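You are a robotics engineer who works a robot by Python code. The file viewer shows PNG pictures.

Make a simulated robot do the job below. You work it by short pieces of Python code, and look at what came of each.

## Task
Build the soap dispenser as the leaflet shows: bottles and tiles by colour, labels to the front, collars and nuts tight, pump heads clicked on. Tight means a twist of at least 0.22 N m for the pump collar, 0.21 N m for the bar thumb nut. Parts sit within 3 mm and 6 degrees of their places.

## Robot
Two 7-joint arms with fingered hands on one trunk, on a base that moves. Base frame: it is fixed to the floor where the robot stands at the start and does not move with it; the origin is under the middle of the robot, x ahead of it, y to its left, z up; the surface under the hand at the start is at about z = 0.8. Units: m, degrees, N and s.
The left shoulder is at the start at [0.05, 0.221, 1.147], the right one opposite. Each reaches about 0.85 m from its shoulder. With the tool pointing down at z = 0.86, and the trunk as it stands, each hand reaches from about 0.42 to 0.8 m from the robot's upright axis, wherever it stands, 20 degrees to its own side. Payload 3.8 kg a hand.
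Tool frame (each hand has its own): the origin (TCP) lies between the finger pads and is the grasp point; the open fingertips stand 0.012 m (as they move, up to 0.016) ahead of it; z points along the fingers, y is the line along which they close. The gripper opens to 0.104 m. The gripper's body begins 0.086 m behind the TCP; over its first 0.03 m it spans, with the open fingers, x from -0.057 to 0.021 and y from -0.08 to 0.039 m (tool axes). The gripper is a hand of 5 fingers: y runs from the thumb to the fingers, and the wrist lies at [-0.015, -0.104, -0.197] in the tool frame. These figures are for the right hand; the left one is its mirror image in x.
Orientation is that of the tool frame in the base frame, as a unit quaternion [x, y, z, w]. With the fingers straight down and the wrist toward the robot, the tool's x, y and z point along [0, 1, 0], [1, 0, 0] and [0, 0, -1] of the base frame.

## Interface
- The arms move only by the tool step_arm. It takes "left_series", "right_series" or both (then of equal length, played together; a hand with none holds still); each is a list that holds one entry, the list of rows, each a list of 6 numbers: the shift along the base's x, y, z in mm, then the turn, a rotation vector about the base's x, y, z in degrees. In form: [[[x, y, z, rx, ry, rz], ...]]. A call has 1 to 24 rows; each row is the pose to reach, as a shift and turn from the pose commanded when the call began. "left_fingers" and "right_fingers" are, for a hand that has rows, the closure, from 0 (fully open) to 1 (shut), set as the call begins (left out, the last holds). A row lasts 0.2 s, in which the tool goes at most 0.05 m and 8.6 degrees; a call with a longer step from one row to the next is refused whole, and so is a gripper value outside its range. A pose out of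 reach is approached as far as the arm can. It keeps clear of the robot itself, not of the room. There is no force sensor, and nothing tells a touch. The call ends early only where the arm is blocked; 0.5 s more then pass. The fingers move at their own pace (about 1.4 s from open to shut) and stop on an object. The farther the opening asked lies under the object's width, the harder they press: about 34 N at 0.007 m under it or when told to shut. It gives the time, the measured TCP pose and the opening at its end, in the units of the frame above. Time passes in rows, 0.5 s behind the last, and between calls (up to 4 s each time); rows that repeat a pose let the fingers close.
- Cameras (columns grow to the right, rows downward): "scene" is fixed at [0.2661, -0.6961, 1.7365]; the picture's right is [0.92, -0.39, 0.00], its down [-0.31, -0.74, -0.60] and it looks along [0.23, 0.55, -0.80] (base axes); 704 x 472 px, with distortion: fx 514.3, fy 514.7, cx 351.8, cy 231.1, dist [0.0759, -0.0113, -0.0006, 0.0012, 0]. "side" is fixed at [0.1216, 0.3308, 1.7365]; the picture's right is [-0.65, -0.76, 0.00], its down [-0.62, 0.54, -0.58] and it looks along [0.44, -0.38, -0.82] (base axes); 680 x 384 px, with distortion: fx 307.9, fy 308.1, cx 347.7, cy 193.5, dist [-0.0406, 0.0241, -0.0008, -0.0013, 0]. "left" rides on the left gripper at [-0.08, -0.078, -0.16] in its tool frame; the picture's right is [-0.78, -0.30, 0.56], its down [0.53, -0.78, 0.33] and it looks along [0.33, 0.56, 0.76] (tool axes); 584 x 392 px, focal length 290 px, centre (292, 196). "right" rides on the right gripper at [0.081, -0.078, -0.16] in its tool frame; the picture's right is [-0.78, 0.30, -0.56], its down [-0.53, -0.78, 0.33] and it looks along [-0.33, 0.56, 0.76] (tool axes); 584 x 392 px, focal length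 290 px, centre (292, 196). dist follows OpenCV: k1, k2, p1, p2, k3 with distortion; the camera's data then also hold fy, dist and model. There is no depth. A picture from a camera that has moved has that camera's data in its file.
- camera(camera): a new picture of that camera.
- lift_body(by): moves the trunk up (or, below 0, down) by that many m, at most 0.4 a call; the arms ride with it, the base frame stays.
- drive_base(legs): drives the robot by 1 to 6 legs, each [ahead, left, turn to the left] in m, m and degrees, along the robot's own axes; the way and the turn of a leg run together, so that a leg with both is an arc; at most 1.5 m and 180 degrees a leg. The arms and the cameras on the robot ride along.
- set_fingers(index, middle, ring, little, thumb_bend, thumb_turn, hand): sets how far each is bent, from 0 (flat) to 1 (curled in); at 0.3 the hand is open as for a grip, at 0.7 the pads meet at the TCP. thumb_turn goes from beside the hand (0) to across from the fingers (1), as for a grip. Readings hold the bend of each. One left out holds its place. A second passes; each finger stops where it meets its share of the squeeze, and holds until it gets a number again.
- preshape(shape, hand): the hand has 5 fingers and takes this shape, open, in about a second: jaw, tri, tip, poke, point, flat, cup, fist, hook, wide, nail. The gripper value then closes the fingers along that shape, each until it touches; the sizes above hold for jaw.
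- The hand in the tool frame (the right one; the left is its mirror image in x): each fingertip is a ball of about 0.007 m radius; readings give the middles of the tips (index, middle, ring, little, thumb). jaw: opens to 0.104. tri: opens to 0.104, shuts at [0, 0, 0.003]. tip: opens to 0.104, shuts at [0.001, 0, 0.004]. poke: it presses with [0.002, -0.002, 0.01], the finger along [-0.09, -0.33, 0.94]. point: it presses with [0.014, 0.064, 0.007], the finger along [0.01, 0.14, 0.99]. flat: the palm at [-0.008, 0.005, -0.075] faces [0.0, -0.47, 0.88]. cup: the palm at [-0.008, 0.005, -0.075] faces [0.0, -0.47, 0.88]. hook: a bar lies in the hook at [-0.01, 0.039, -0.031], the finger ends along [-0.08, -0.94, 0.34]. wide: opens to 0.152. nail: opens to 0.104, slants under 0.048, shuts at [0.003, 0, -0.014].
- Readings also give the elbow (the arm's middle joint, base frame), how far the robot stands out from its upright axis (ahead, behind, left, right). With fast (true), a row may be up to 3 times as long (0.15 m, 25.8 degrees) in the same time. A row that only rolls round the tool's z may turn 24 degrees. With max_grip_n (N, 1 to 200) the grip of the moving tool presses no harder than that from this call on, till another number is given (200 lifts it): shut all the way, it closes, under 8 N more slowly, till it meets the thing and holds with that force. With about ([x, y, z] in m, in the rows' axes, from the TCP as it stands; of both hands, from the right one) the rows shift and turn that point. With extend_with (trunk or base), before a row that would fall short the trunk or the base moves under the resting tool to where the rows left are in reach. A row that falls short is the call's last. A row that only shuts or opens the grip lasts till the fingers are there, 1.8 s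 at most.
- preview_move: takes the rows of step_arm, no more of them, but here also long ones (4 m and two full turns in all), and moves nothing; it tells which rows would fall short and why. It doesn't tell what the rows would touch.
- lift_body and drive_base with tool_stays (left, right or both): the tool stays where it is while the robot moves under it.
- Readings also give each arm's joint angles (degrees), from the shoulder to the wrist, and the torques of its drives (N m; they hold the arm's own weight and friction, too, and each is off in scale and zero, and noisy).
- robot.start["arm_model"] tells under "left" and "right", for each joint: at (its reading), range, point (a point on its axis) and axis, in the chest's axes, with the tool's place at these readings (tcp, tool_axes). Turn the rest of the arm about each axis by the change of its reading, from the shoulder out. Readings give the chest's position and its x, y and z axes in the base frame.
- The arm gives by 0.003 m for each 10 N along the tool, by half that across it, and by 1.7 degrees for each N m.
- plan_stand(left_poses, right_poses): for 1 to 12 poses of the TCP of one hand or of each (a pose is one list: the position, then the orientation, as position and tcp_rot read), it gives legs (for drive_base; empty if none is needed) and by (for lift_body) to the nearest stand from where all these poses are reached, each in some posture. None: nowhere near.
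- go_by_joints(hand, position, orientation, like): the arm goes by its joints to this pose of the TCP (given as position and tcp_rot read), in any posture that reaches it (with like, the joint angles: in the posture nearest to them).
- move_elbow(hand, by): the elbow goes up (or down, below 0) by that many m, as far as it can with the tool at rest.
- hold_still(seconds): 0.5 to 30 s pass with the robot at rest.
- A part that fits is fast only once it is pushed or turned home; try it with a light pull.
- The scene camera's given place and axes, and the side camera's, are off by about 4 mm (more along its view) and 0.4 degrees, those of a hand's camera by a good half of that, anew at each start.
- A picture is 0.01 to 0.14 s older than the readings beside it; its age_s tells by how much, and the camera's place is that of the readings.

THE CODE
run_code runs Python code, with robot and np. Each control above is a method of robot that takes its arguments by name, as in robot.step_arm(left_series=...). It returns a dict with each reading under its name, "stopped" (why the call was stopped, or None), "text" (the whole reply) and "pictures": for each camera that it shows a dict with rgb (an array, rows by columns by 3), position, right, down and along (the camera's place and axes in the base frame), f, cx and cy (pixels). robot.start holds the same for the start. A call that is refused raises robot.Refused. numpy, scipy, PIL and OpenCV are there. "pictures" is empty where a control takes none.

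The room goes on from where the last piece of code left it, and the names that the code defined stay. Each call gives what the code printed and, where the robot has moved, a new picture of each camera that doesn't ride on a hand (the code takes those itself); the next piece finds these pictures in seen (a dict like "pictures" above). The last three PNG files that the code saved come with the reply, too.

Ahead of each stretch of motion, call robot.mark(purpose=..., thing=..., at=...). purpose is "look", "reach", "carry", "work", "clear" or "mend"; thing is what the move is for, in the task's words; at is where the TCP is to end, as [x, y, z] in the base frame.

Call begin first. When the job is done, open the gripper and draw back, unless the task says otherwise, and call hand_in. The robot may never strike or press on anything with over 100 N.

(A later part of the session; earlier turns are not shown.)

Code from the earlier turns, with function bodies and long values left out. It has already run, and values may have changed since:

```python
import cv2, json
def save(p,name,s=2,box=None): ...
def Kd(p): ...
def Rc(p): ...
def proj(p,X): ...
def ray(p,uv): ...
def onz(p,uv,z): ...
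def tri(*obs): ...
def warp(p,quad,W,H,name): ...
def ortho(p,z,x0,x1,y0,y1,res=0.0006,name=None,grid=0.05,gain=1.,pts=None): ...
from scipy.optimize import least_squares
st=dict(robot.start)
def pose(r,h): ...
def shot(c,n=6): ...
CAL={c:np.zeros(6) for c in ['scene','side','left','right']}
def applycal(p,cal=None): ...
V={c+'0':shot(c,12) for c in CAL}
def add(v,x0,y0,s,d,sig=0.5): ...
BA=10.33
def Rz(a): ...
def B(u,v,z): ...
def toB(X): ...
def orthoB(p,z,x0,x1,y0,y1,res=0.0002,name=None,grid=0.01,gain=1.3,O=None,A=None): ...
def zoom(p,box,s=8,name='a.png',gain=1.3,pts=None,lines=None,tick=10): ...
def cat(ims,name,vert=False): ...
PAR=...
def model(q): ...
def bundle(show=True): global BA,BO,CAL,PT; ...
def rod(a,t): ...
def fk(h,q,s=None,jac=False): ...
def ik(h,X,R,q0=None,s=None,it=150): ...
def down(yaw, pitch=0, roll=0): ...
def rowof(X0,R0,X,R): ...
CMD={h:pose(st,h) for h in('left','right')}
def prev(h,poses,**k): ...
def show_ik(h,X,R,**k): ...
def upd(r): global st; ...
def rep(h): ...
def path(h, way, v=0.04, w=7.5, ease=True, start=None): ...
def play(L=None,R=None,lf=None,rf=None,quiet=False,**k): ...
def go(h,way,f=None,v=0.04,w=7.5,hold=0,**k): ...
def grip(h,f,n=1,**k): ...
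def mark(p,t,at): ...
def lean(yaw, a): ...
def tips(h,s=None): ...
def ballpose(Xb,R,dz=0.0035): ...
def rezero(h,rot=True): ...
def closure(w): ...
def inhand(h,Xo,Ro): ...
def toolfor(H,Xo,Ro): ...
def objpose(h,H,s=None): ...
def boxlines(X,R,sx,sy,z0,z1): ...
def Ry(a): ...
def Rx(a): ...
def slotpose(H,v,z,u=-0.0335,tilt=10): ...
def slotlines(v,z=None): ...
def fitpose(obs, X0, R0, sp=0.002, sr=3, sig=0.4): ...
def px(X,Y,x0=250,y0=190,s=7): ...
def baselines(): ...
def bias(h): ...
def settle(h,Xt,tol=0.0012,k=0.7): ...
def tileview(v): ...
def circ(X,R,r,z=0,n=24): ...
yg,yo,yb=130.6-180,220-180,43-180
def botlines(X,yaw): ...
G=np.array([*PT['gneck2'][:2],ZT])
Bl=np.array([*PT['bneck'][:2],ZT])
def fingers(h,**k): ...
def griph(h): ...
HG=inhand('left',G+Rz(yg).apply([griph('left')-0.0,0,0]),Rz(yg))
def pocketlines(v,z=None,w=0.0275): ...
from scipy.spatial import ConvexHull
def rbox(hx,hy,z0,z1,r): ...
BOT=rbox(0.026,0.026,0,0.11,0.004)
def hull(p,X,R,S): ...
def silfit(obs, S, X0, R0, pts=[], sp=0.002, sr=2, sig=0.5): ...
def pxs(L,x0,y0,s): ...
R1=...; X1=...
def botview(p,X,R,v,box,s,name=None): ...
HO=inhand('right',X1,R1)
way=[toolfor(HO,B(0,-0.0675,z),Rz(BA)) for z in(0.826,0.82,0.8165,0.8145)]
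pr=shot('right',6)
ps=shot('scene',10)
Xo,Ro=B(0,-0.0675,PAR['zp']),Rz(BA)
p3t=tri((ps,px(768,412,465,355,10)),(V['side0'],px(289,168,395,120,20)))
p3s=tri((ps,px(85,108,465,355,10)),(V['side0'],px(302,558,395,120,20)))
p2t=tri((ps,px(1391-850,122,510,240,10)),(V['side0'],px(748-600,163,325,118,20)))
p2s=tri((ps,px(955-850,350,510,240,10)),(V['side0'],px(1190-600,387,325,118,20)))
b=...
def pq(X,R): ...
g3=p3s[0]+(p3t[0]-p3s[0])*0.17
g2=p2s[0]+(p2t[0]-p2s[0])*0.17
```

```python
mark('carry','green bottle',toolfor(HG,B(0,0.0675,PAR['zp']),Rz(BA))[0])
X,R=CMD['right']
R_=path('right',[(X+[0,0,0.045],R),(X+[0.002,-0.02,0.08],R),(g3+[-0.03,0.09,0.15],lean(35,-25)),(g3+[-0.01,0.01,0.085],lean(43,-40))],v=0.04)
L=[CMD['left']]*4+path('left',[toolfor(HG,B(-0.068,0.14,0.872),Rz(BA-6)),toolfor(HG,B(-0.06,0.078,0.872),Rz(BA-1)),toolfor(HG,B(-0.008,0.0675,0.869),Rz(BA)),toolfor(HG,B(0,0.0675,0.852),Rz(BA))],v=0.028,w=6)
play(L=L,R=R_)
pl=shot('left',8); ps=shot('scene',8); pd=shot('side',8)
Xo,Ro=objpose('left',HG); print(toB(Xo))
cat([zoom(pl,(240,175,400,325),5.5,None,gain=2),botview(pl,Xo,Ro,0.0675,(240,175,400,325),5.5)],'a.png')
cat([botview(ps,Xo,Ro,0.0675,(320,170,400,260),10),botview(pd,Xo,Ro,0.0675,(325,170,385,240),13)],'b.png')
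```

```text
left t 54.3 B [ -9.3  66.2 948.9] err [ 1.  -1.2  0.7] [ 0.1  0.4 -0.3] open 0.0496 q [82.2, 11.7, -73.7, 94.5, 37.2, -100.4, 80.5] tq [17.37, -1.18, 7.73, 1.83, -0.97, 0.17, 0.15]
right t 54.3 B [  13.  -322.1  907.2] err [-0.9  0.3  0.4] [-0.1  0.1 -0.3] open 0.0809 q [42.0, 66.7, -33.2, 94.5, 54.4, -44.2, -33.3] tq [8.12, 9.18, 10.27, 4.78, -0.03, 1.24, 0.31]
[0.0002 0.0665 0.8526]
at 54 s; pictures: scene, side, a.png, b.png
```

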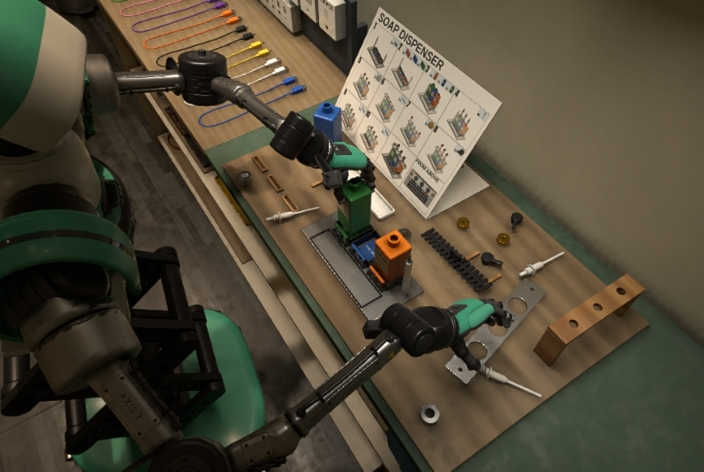

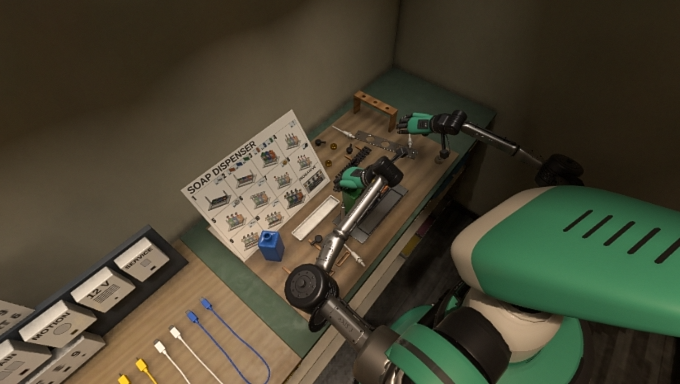

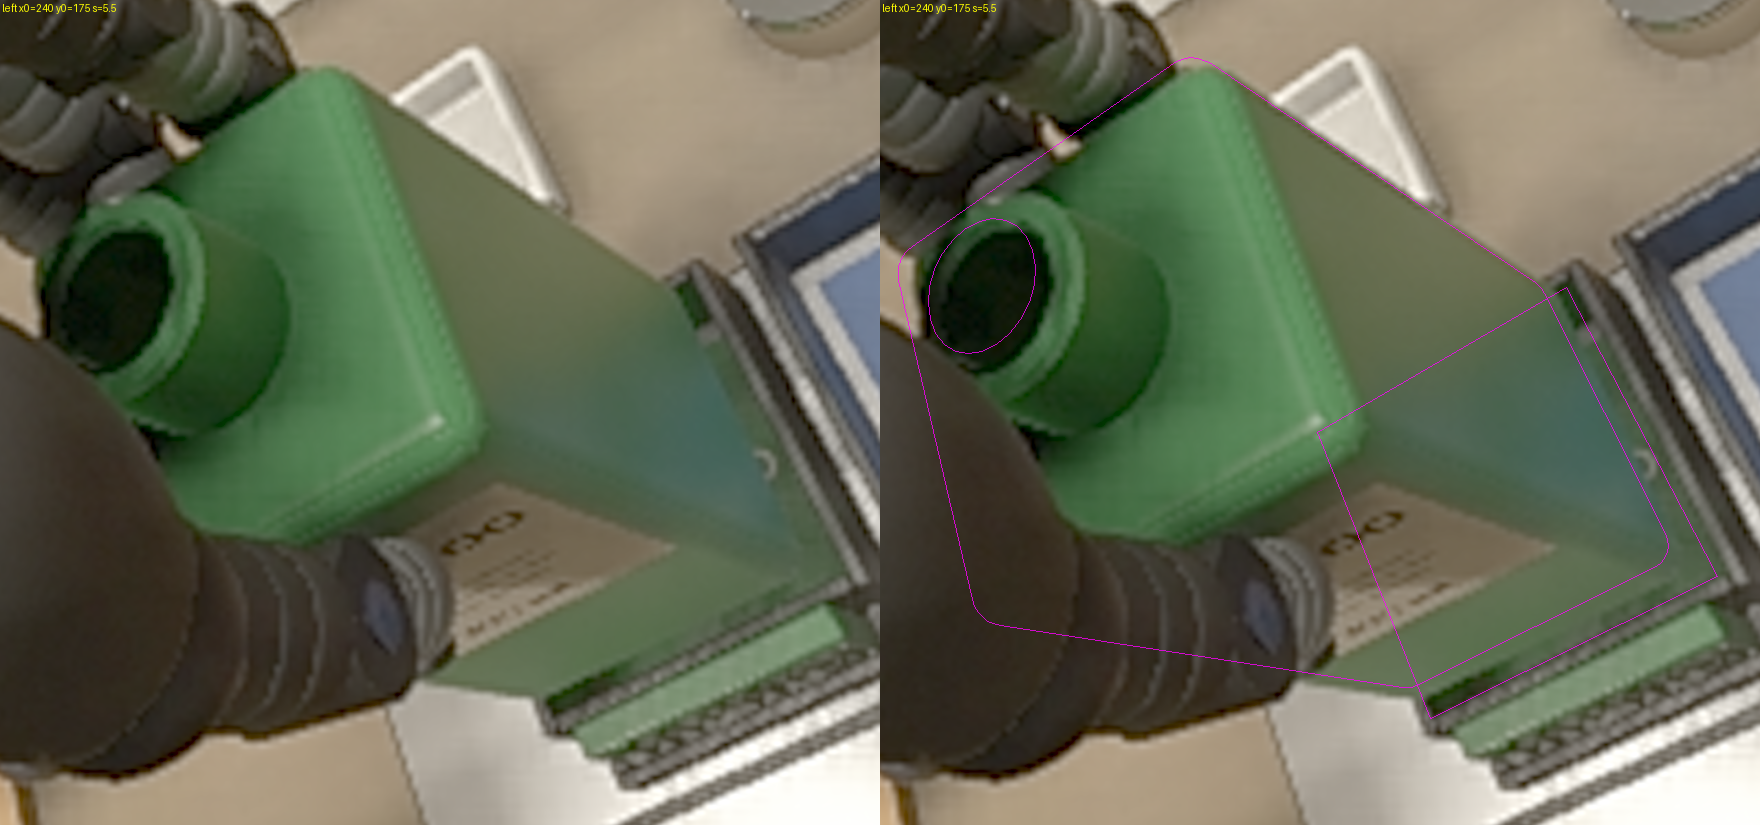

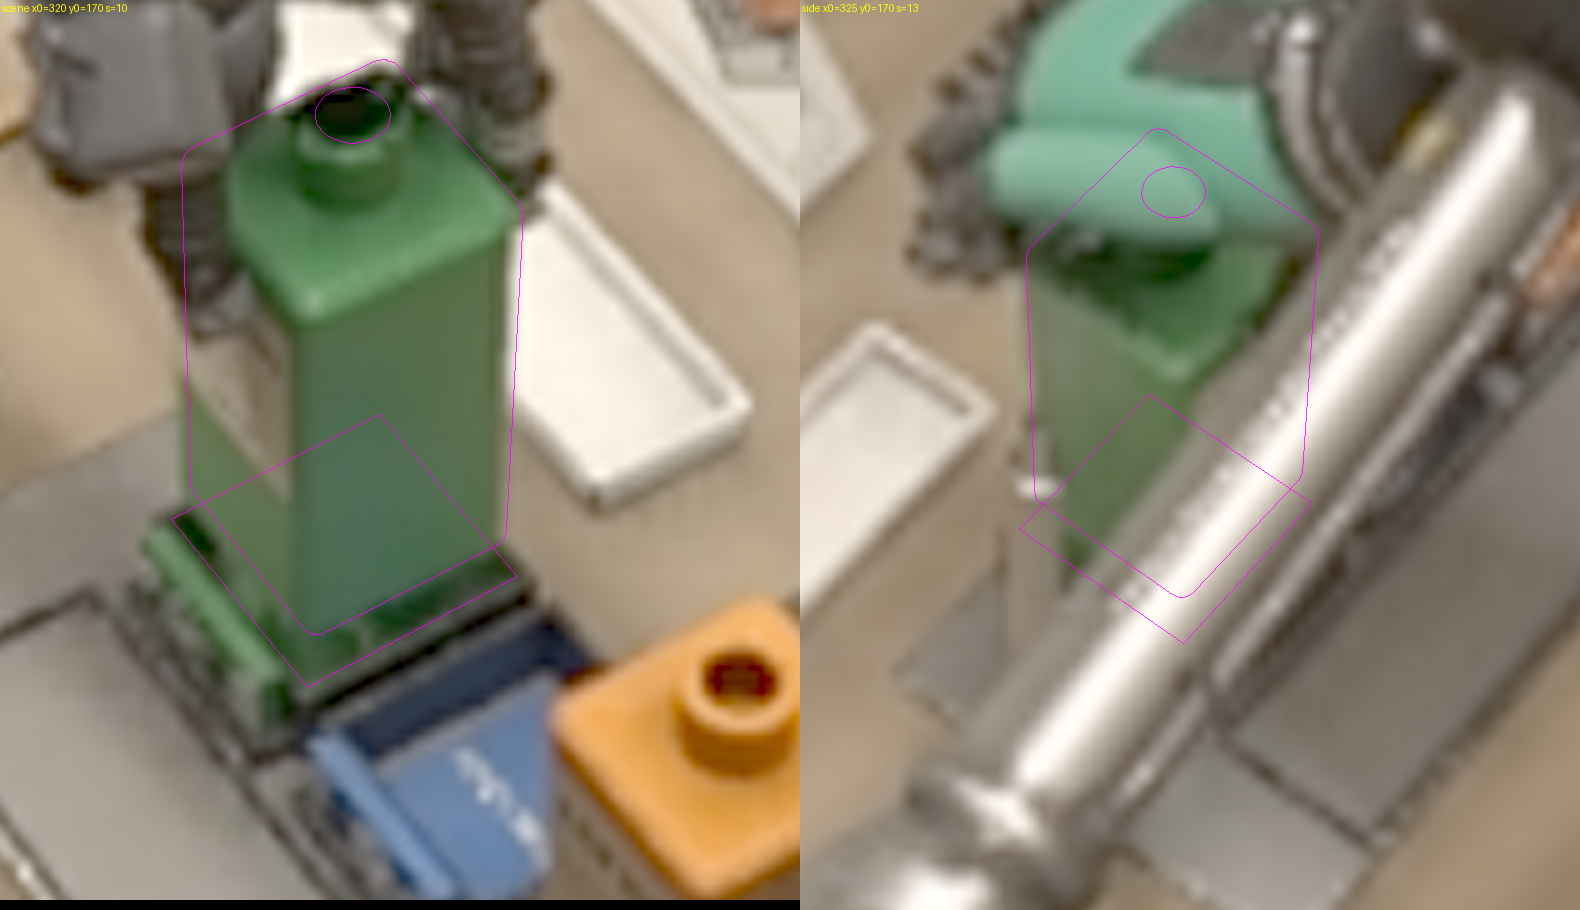

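```python
X1,R1=silfit([(pl,pxs([(330,68),(400,108),(540,200),(668,284),(260,98),(450,687),(530,697),(740,425),(700,340)],240,175,5.5)),(ps,pxs([(508,300),(500,500),(181,400),(186,470),(400,596)],320,170,10))],BOT,Xo,Ro,pts=[(pl,[0,0,0.128],px(116,303,240,175,5.5)),(ps,[0,0,0.128],px(352,113,320,170,10))])
print(toB(X1),(Rz(-BA)*R1).as_rotvec(degrees=True))
HG=inhand('left',X1,R1)
b=bias('left')*[0.7,0.7,0.3]
way=[toolfor(HG,B(0.0003,0.0675,z),Rz(BA)) for z in(0.848,0.843,0.838,0.832)]
play(L=[(X+b,R) for X,R in way])
Xo,Ro=objpose('left',HG); print(toB(Xo),st['left_fingertips'])
pl=shot('left',6);ps=shot('scene',6)
cat([botview(pl,Xo,Ro,0.0675,(240,175,400,325),5.5),botview(ps,Xo,Ro,0.0675,(320,170,400,260),9)],'a.png')
```

```text
fit [-2.2 -1.9  1.4] [-0.  -0.6  0.3] res px [-0.4  0.1  0.3  0.4  0.7  0.2  0.2 -0.3  0.3 -0.4 -0.4  0.1 -0.1 -0.3
 -0.6 -0.4 -0.9  1. ]
[-0.0019  0.0646  0.854 ] [ 0.1726 -0.2766  0.0336]
left t 55.6 B [ -7.6  67.1 936. ] err [ 0.1 -3.3  9.3] [-0.1 -0.7 -0.1] open 0.0499 q [80.6, 12.6, -74.3, 94.8, 35.8, -98.6, 80.5] tq [9.88, 2.24, 1.7, -0.35, 0.8, -1.23, -0.13]
[0.0004 0.0647 0.8412] [[-0.0117, 0.0435, 0.0058], [0.0131, 0.0414, 0.0087], [0.0275, 0.0477, -0.0001], [0.0428, 0.0493, -0.0151], [-0.0006, -0.022, 0.0062]]
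at 56 s; pictures: scene, side, a.png
```

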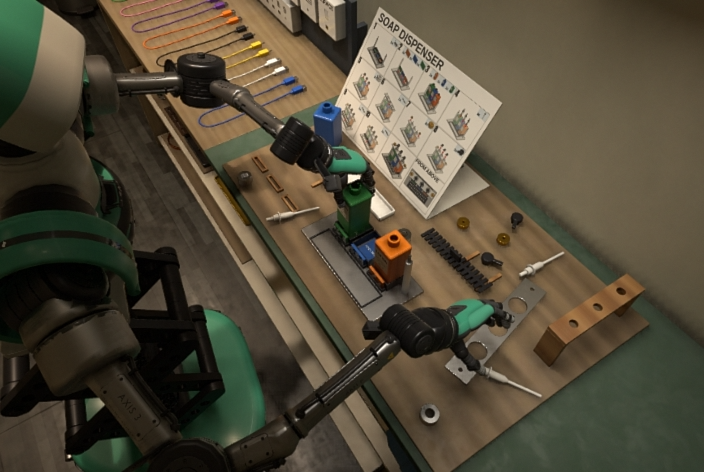

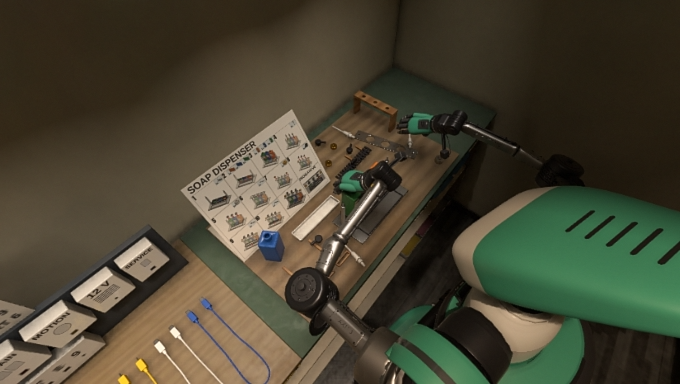

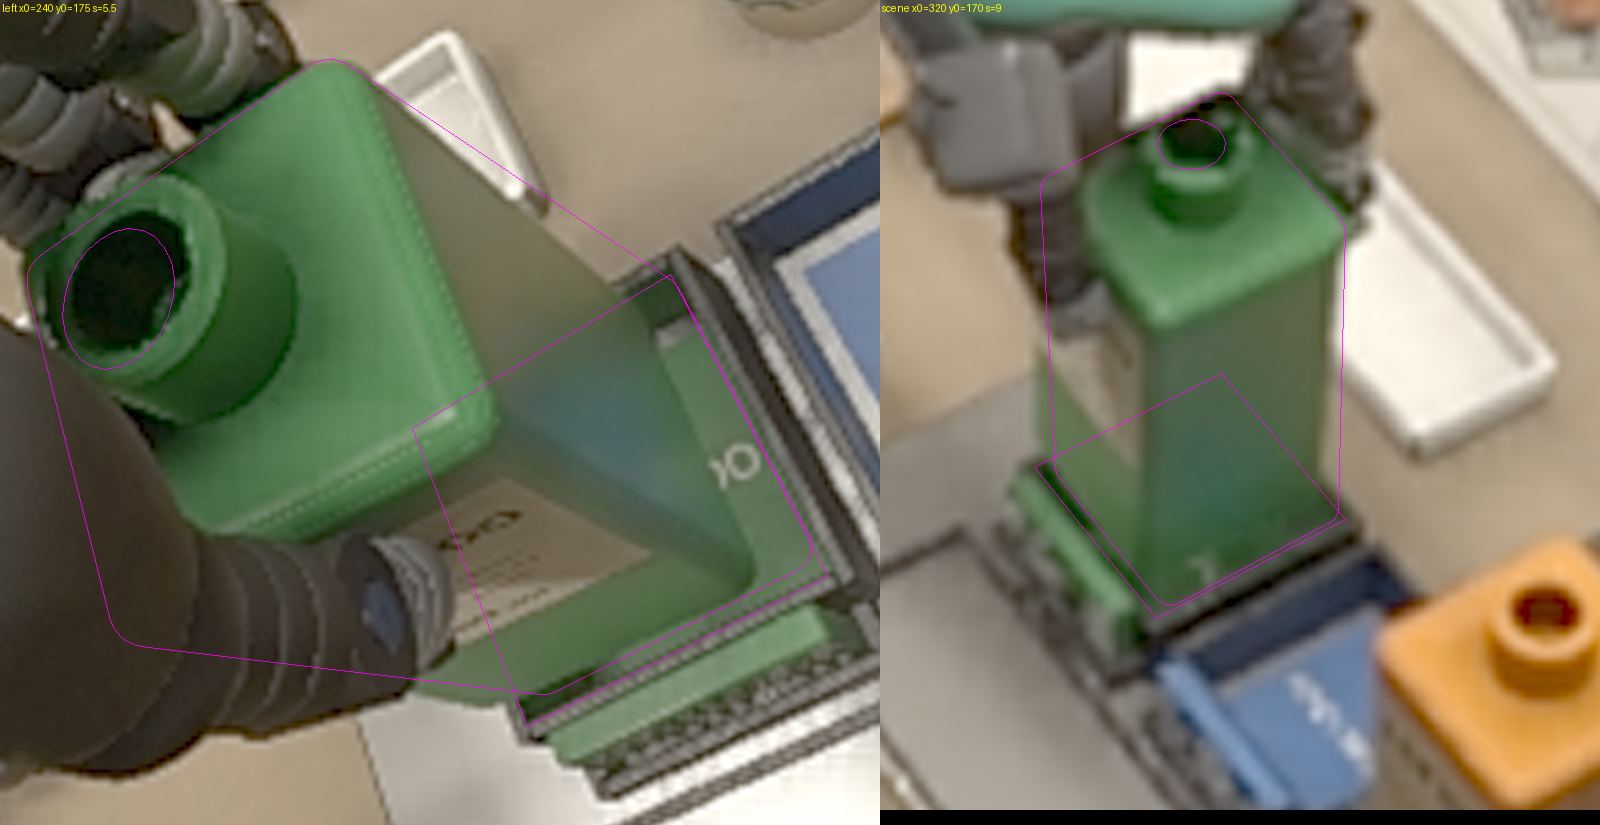

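```python
mark('mend','green bottle',CMD['left'][0]+[0,0,0.017])
X,R=CMD['left']
play(L=[(X+[0,0,0.009],R),(X+Rz(BA).apply([0,-0.004,0.018]),R)])
pl=shot('left',8); ps=shot('scene',8); pd=shot('side',8)
Xo,Ro=objpose('left',HG); print(toB(Xo))
cat([zoom(pl,(240,175,400,325),6,None,gain=2),zoom(ps,(320,170,400,260),10,None,gain=2)],'a.png')
```

```text
left t 56.4 B [ -6.6  66.9 946.4] err [0.4 0.7 1.7] [-0.1  0.1  0.1] open 0.0497 q [81.5, 11.8, -73.2, 94.0, 36.9, -100.0, 79.8] tq [17.44, -1.22, 7.46, 1.43, -0.8, 0.17, 0.11]
[0.     0.065  0.8515]
at 56 s; pictures: scene, side, a.png
```

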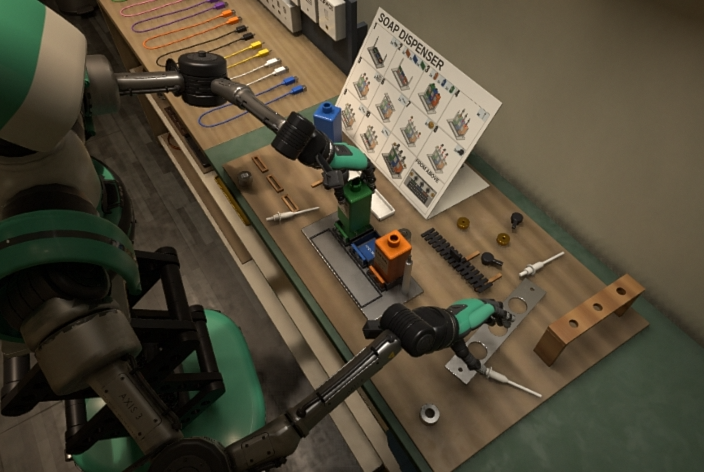

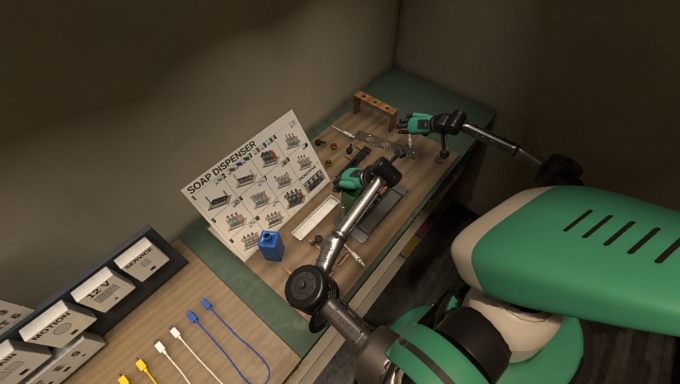

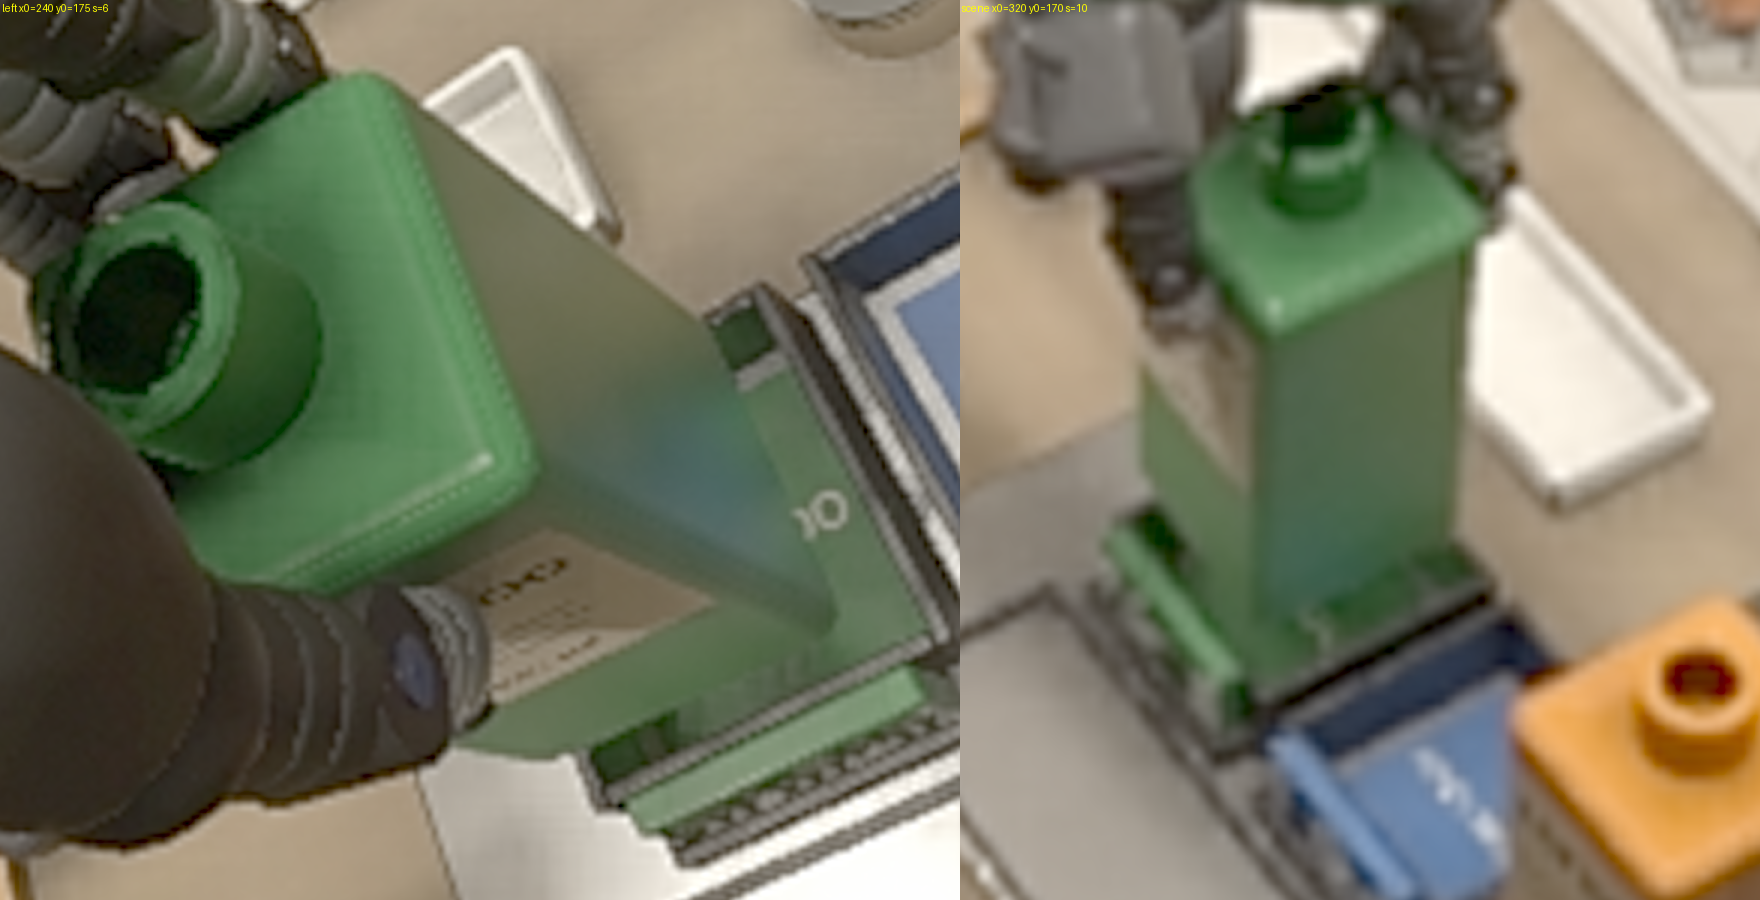

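```python
def edgepts(p,U0,normals,feat,rng=4):
    out=[]
    for u,n in zip(U0,normals):
        t=np.arange(-rng,rng+.01,0.25); tang=np.array([-n[1],n[0]])
        prof=0
        for k in(-1.5,0,1.5):
            q=(u+k*tang+t[:,None]*n-0.5).astype(np.float32)
            prof=prof+cv2.remap(feat,q[None,:,0],q[None,:,1],cv2.INTER_CUBIC)[0]
        g=np.linalg.norm(np.gradient(prof.reshape(len(t),-1),axis=0),axis=1); i=np.argmax(g)
        w=np.clip(g-0.6*g[i],0,None)*(np.abs(t-t[i])<1.3)
        out.append(u+n*(w@t/w.sum()))
    return np.array(out)
def snap(p,U,S,X,R,rng=2):
    e=ConvexHull(proj(p,X+R.apply(S))).equations; U=np.array(U)
    N=e[(U@e[:,:2].T+e[:,2]).argmax(1),:2]
    return edgepts(p,U,N,np.ascontiguousarray(p['rgb'],np.float32),rng)
p=V['left6']
U=snap(p,pxs([(150,280),(330,160),(470,152),(540,196),(640,258),(745,410),(710,345),(785,485),(700,600),(600,650),(770,568),(140,375),(185,515)],270,200,6),BOT,G,Rz(yg))
def res(x):
    S=rbox(x[0],x[0],0,x[1],x[2]); e=ConvexHull(proj(p,G+[x[3],x[4],0]+Rz(yg+x[5]).apply(S))).equations
    return np.concatenate([(U@e[:,:2].T+e[:,2]).max(1)/0.3,[(x[1]-0.11)/0.002,(x[2]-0.004)/0.002,x[3]/0.001,x[4]/0.001]])
s=least_squares(res,[0.026,0.11,0.004,0,0,0],x_scale=[.001]*5+[1]);print(s.x,(s.fun*0.3).round(1))
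BS=s.x
def refine(p,pts,sp=0.0005,sr=0.15):
    # nudge this picture's camera so that known points fall on their pixels
    def res(x):
        q=applycal(p,CAL[p['cam']]+x)
        return np.concatenate([(proj(q,X)-u)/0.5 for X,u in pts]+[x[:3]/sp,x[3:]/np.radians(sr)])
    s=least_squares(res,np.zeros(6),x_scale=0.001); print('refine',(s.x[:3]*1000).round(1),np.degrees(s.x[3:]).round(2),(s.fun[:-6]*.5).round(1))
    return applycal(p,CAL[p['cam']]+s.x)
M=model(PAR)
plr=refine(pl,[(M['gFR'],px(762,283,240,175,6)),(M['gNR'],px(943,642,240,175,6)),(M['gNL'],px(597,799,240,175,6)),(M['bFL'],px(803,258,240,175,6))])
```

```text
[0.0261 0.1093 0.0037 0.0004 0.0008 1.1343] [-0.3  0.2  0.2 -0.1  0.1 -0.1 -0.1  0.  -0.1  0.   0.1 -0.3  0.3 -0.1
 -0.   0.1  0.2]
refine [ 0.2  0.2 -0.2] [ 0.19 -0.05  0.13] [-0.2  0.2  0.7 -1.3 -0.   1.  -0.3  0.4]
at 56 s; pictures: none, as the robot has not moved
```

```python
BOT=rbox(0.0261,0.0261,0,0.1095,0.0037)
R0=Ro*Rx(5.5); X0=Xo+Ro.apply([0,0,0.09])-R0.apply([0,0,0.09])
Ul=pxs([(360,73),(300,97),(230,143),(470,143),(560,211),(680,303),(750,410),(790,505),(820,580),(470,748),(600,735),(700,686),(30,295)],240,175,6)
Us=pxs([(507,300),(500,420),(495,510),(183,370),(183,440),(200,505),(250,575),(350,602),(440,555)],320,170,10)
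X1,R1=silfit([(plr,Ul),(ps,Us)],BOT,X0,R0,pts=[(plr,[0,0,0.128],px(137,318,240,175,6)),(ps,[0,0,0.128],px(358,116,320,170,10))],sp=0.004,sr=4)
print(toB(X1),(Rz(-BA)*R1).as_rotvec(degrees=True),toB(X1+R1.apply([0,0,0.09])),toB(tips('left'))[[0,1,4]])
cat([botview(plr,X1,R1,0.0675,(240,175,400,325),6),botview(ps,X1,R1,0.0675,(320,170,400,260),10)],'a.png')
```

```text
fit [ 1.7 -1.  -2.7] [-2.2 -0.5 -2.5] res px [-0.4  1.1  0.5 -0.5 -0.1  0.1  0.6  0.2 -0.4  0.3  0.2 -0.7 -0.8 -0.8
 -0.4 -0.1 -0.2 -0.2  0.5  0.5 -0.3 -0.7 -0.7 -0.5 -0.4  1.3]
[0.0017 0.0729 0.8492] [ 3.2749 -0.2517 -2.3599] [0.0012 0.0678 0.939 ] [[ 0.0354  0.0553  0.9398]
 [ 0.0348  0.0799  0.9375]
 [-0.0283  0.067   0.9404]]
at 56 s; pictures: a.png
```

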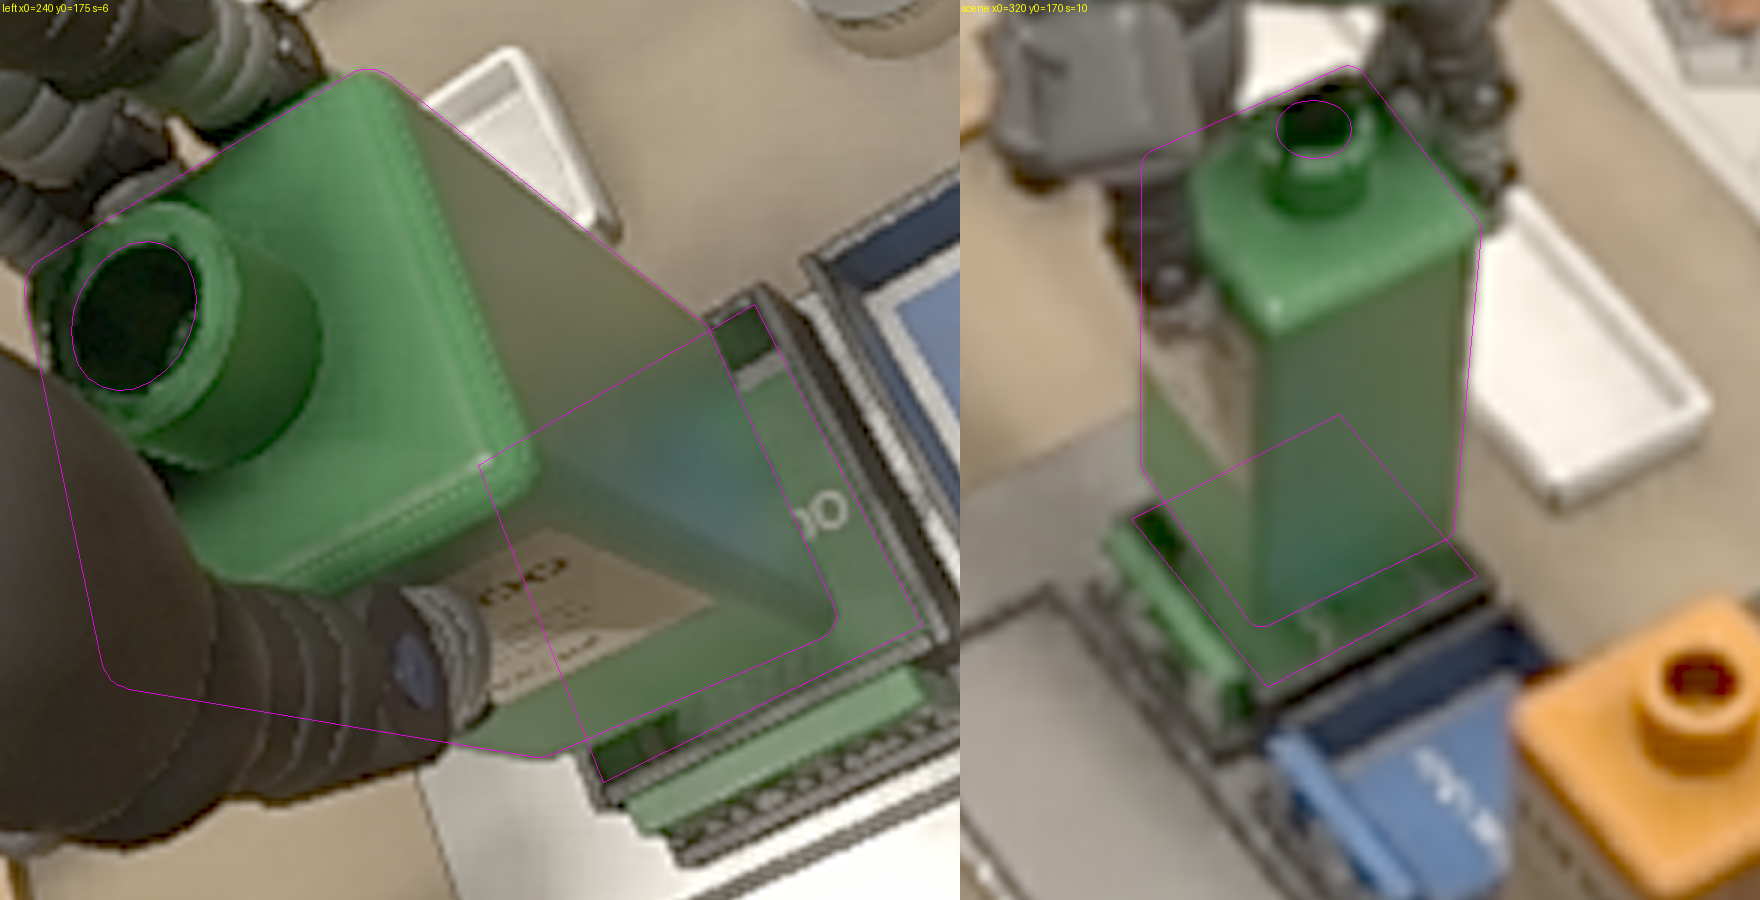

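```python
HG=inhand('left',X1,R1*Rz(1.0))
b=bias('left')*[0.7,0.7,0.7]
way=[toolfor(HG,B(0.0005,0.0678,z),Rz(BA)) for z in(0.848,0.8435)]
play(L=[(X+b,R) for X,R in way])
pl=shot('left',8); ps=shot('scene',8)
Xo,Ro=objpose('left',HG); print(toB(Xo))
cat([zoom(pl,(310,205,410,325),8,None,gain=2.2),botview(ps,Xo,Ro,0.0675,(320,170,400,260),10)],'a.png')
```

```text
left t 57.2 B [ -6.   67.7 938.8] err [ 1.3  1.2 -1. ] [ 0.2  0.  -0.1] open 0.0497 q [79.7, 13.3, -72.2, 95.8, 36.3, -98.6, 82.1] tq [17.61, -1.86, 7.52, 1.65, -0.75, 0.33, 0.05]
[0.0017 0.0687 0.8413]
at 57 s; pictures: scene, side, a.png
```

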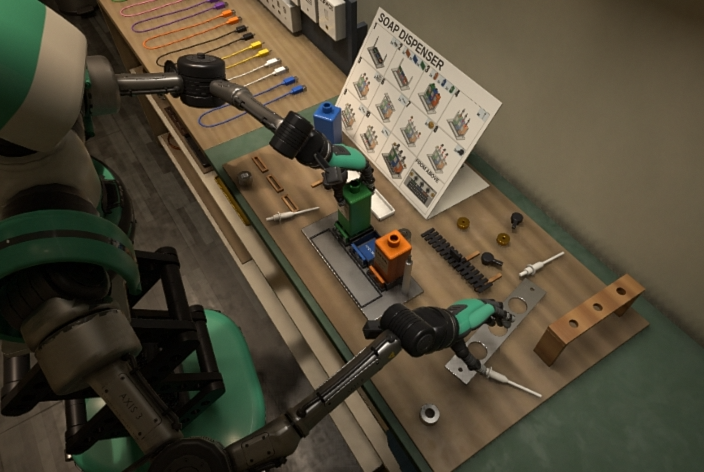

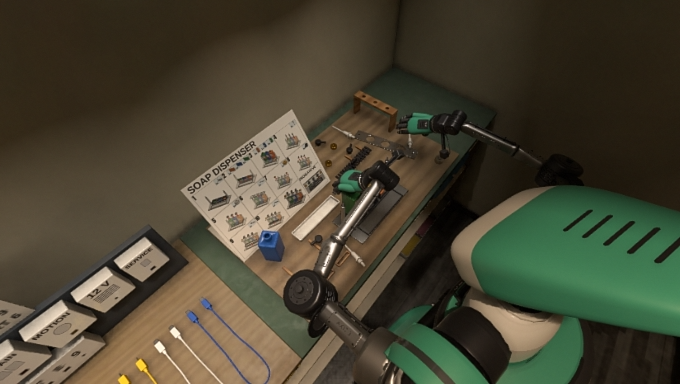

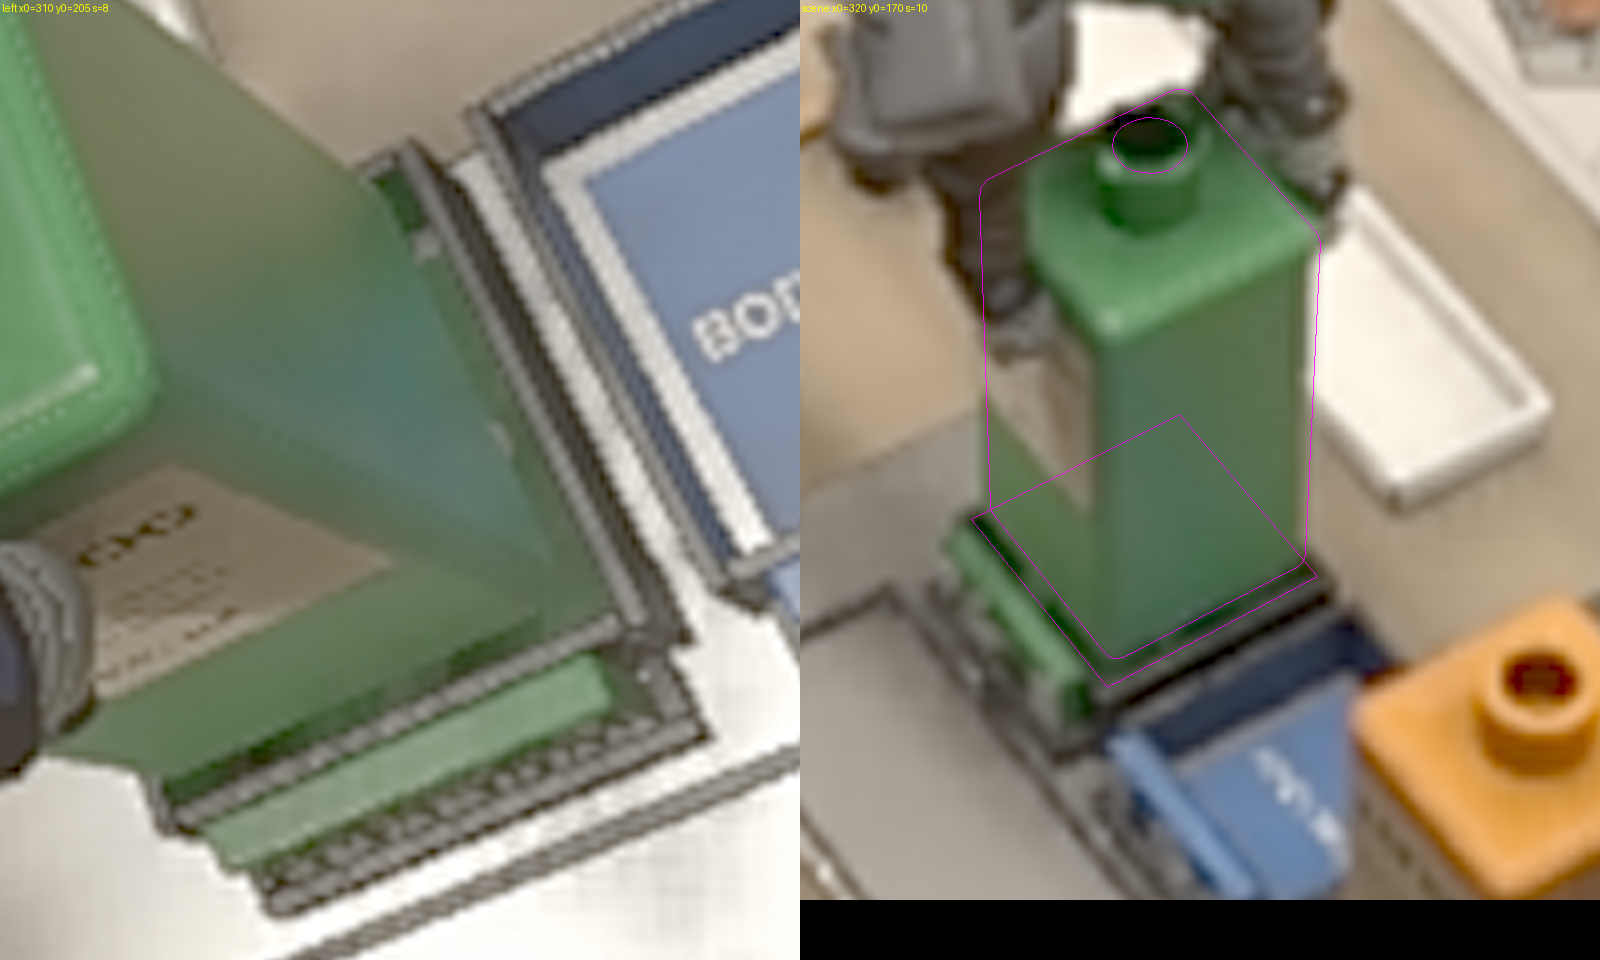

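```python
X,R=CMD['left']
d=Rz(BA).apply([-0.0013,-0.0017,0])
play(L=[(X+d+[0,0,z],R) for z in(0,-0.003,-0.0065)])
Xo,Ro=objpose('left',HG); print(toB(Xo))
pl=shot('left',6)
zoom(pl,(310,205,410,325),7,'a.png',gain=2.2)
```

```text
left t 58.3 B [ -8.3  64.7 933.7] err [ 0.6 -0.3  0.4] [ 0.2  0.  -0.1] open 0.0497 q [79.1, 13.0, -72.7, 95.4, 35.6, -98.1, 82.5] tq [17.44, -2.31, 7.71, 1.82, -0.78, 0.27, 0.08]
[-0.0006  0.0656  0.8362]
at 58 s; pictures: scene, side, a.png
```

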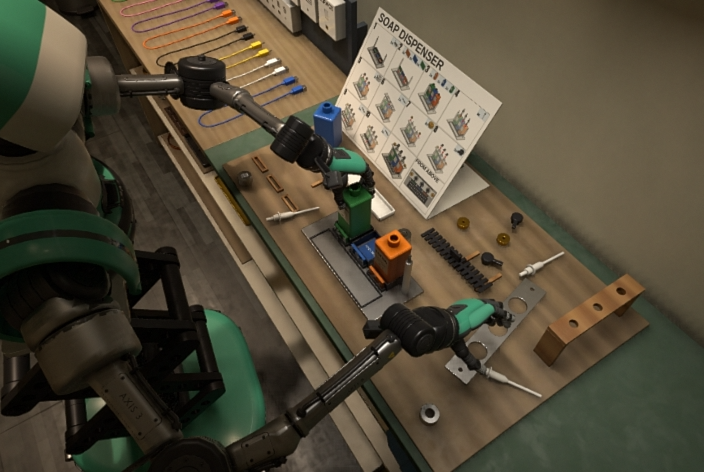

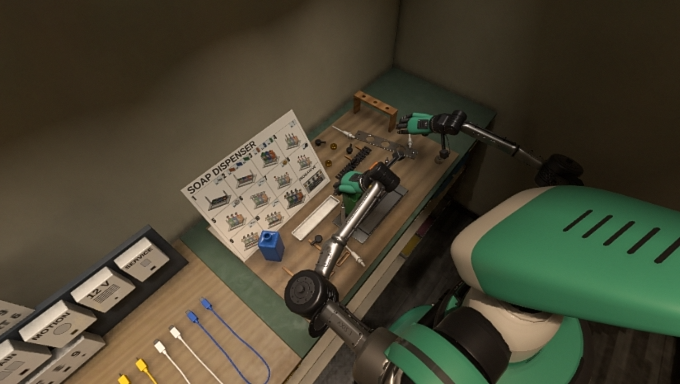

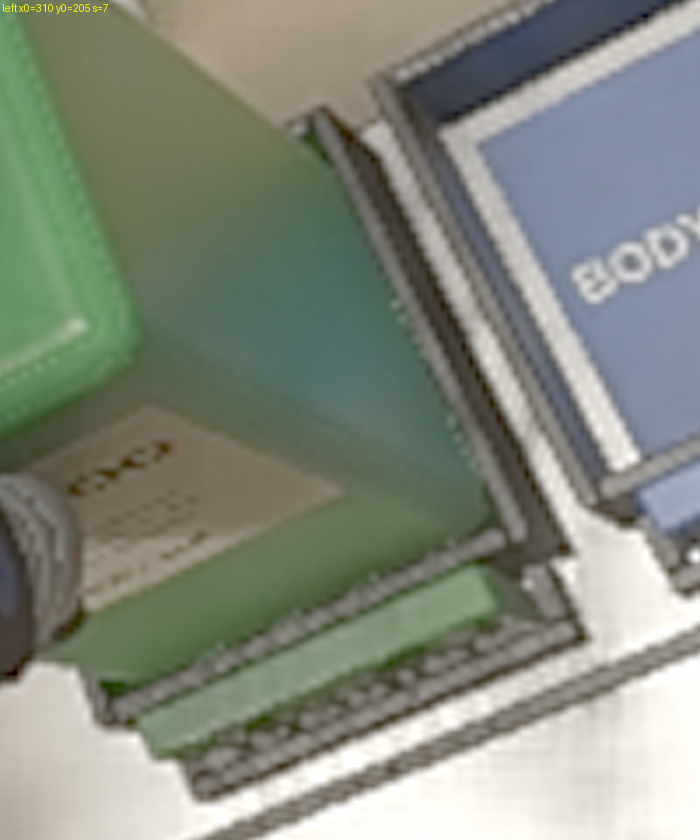

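```python
mark('carry','green bottle',CMD['left'][0]-[0,0,0.019])
X,R=CMD['left']
d=Rz(BA).apply([0.0003,0.0009,0])
play(L=[(X+d+[0,0,z],R) for z in(-0.007,-0.013,-0.0175,-0.0195)])
Xo,Ro=objpose('left',HG); print(toB(Xo))
mark('clear','green bottle',CMD['left'][0]+[0,0,0.07])
fingers('left',index=0.33,middle=0.33,thumb_bend=0.45)
ps=shot('scene',8)
botview(ps,B(0,0.0675,PAR['zp']),Rz(BA),0.0675,(320,170,400,260),9,'a.png')
X,R=CMD['left']
for yy in(-137,):
  for pitch in(0,10,-10):
    prev('left',[(X+[0,0,0.07],R),(Bl+[-0.02,-0.1,0.18],down(-70)),(Bl+[0,0,0.15],down(yy,pitch)),(Bl+[0,0,0.096],down(yy,pitch))])
```

```text
left t 59.3 B [ -9.   65.6 914.4] err [-0.3 -0.4  0.6] [ 0.2  0.  -0.1] open 0.0497 q [78.4, 13.6, -74.8, 95.4, 35.0, -96.2, 83.8] tq [16.18, -0.69, 7.21, 1.64, -0.7, 0.11, 0.08]
[-0.0012  0.0666  0.8169]
left open 0.0809 [0.39, 0.34, 0.39, 0.4, 0.39, 1.0] [[-10.8, 45.0, 6.0], [12.7, 52.7, 8.4], [28.5, 48.1, 0.6], [42.8, 49.3, -15.1], [6.0, -50.6, 2.9]]
left hand would fall short: row 3, 4 (row 3: joint 6 at its end (1 is at the shoulder); short by 0.008 m and 5.0 degrees; the last pose is in reach with the trunk moved by -0.05 m; with extend_with the robot looks for a place from which the rows are in reach)
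left fingertips at the last pose, as now bent (base frame): [[0.549, 0.217, 0.901], [0.56, 0.195, 0.898], [0.573, 0.187, 0.907], [0.582, 0.175, 0.922], [0.63, 0.27, 0.905]]
left hand would fall short: row 3, 4 (row 3: joint 6 at its end (1 is at the shoulder); short by 0.025 m and 16.0 degrees; no clear posture reaches the last pose from here; it does with the base 0.1 m ahead and 0.0 to the left; it does with the tool turned by [20.0, -22.0, 0.0] degrees about the base axes; with extend_with the robot looks for a place from which the rows are in reach)
left fingertips at the last pose, as now bent (base frame): [[0.548, 0.217, 0.909], [0.559, 0.194, 0.907], [0.573, 0.187, 0.915], [0.585, 0.177, 0.93], [0.629, 0.269, 0.896]]
every row is in reach
left fingertips at the last pose, as now bent (base frame): [[0.55, 0.219, 0.893], [0.562, 0.197, 0.889], [0.573, 0.187, 0.899], [0.581, 0.174, 0.913], [0.629, 0.269, 0.914]]
at 61 s; pictures: scene, side, a.png
```

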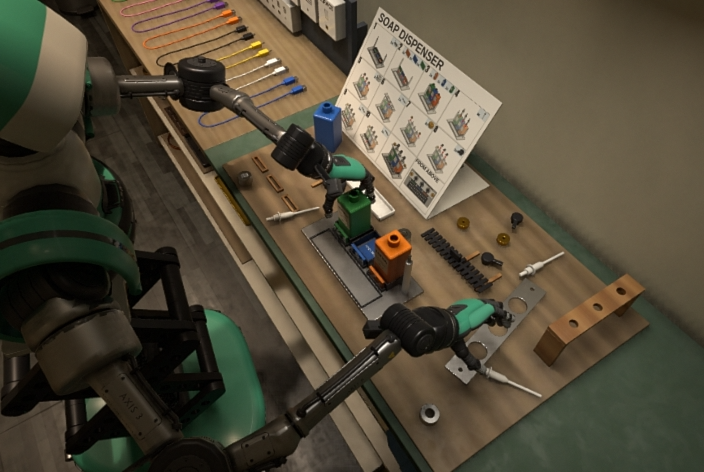

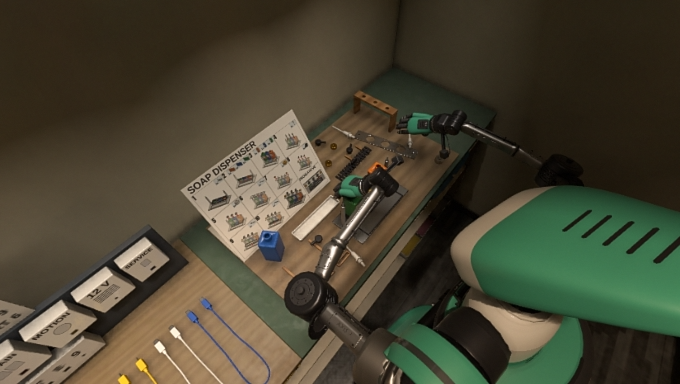

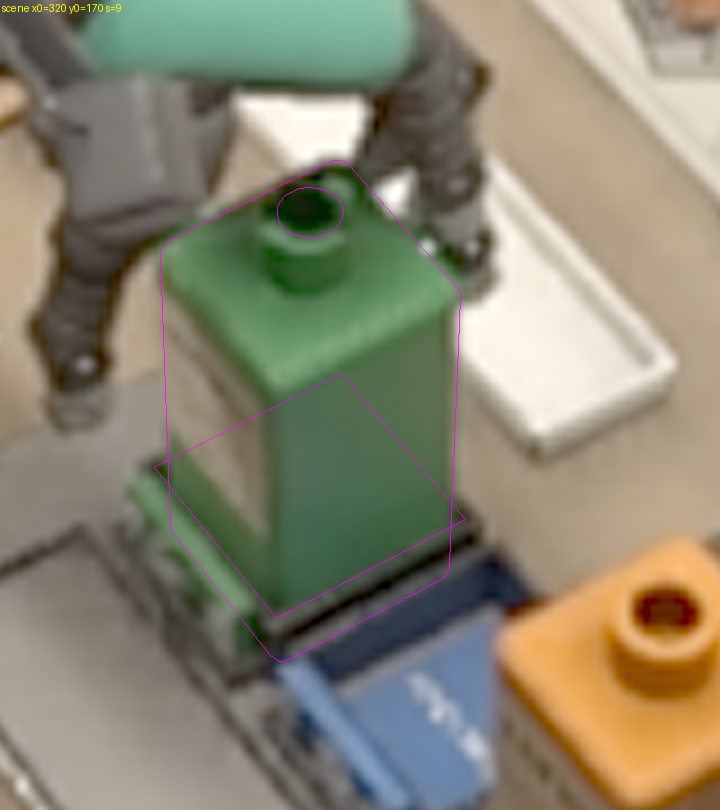

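```python
X,R=CMD['left']
for a in(8,15,22):
    r=robot.preview_move(left_series=[[rowof(*CMD['left'],*q) for q in [(X+[0,0,0.07],R),(Bl+[-0.02,-0.1,0.18],down(-70)),(Bl+[0,0,0.15],lean(-137,a)),(Bl+[0,0,0.096],lean(-137,a)),(Bl+[0,0,0.16],lean(-137,a)),(B(-0.07,0.2,0.98),lean(-50,a)),(B(-0.07,0,0.98),lean(BA,a)),(B(-0.01,0,0.96),lean(BA,a)),(B(-0.01,0,0.91),lean(BA,a))]]]);print(a,r['text'])
    show_ik('left',Bl+[0,0,0.15],lean(-137,a),q0=[70,30,-40,60,90,-90,-90]);show_ik('left',B(-0.01,0,0.96),lean(BA,a))
```

```text
8 every row is in reach
left fingertips at the last pose, as now bent (base frame): [[0.587, -0.118, 0.902], [0.589, -0.093, 0.903], [0.583, -0.08, 0.914], [0.581, -0.067, 0.931], [0.49, -0.119, 0.909]]
left [0.59  0.24  0.961] [  95.   24.  -74.   29.  110. -113. -127.] err 0.000 0.0 elbow [0.33 0.32 1.14]
left [ 0.541 -0.117  0.96 ] [ 95.  -6. -84.  72.  47. -98.  80.] err 0.000 0.0 elbow [0.34 0.16 1.13]
15 every row is in reach
left fingertips at the last pose, as now bent (base frame): [[0.586, -0.117, 0.901], [0.589, -0.092, 0.905], [0.583, -0.081, 0.917], [0.582, -0.07, 0.936], [0.49, -0.119, 0.91]]
left [0.59  0.24  0.961] [  88.   30.  -61.   41.  105. -110. -125.] err 0.000 0.0 elbow [0.31 0.35 1.12]
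left [ 0.541 -0.117  0.96 ] [  97.  -11.  -87.   64.   49. -101.   76.] err 0.000 0.0 elbow [0.33 0.14 1.14]
22 every row is in reach
left fingertips at the last pose, as now bent (base frame): [[0.586, -0.116, 0.9], [0.589, -0.092, 0.906], [0.583, -0.082, 0.92], [0.583, -0.074, 0.94], [0.49, -0.119, 0.91]]
left [0.59  0.24  0.961] [  84.   35.  -55.   49.  106. -107. -126.] err 0.000 0.0 elbow [0.3  0.37 1.1 ]
left [ 0.541 -0.117  0.96 ] [  98.  -17.  -90.   56.   49. -103.   70.] err 0.000 0.0 elbow [0.32 0.11 1.15]
at 61 s; pictures: scene, side
```

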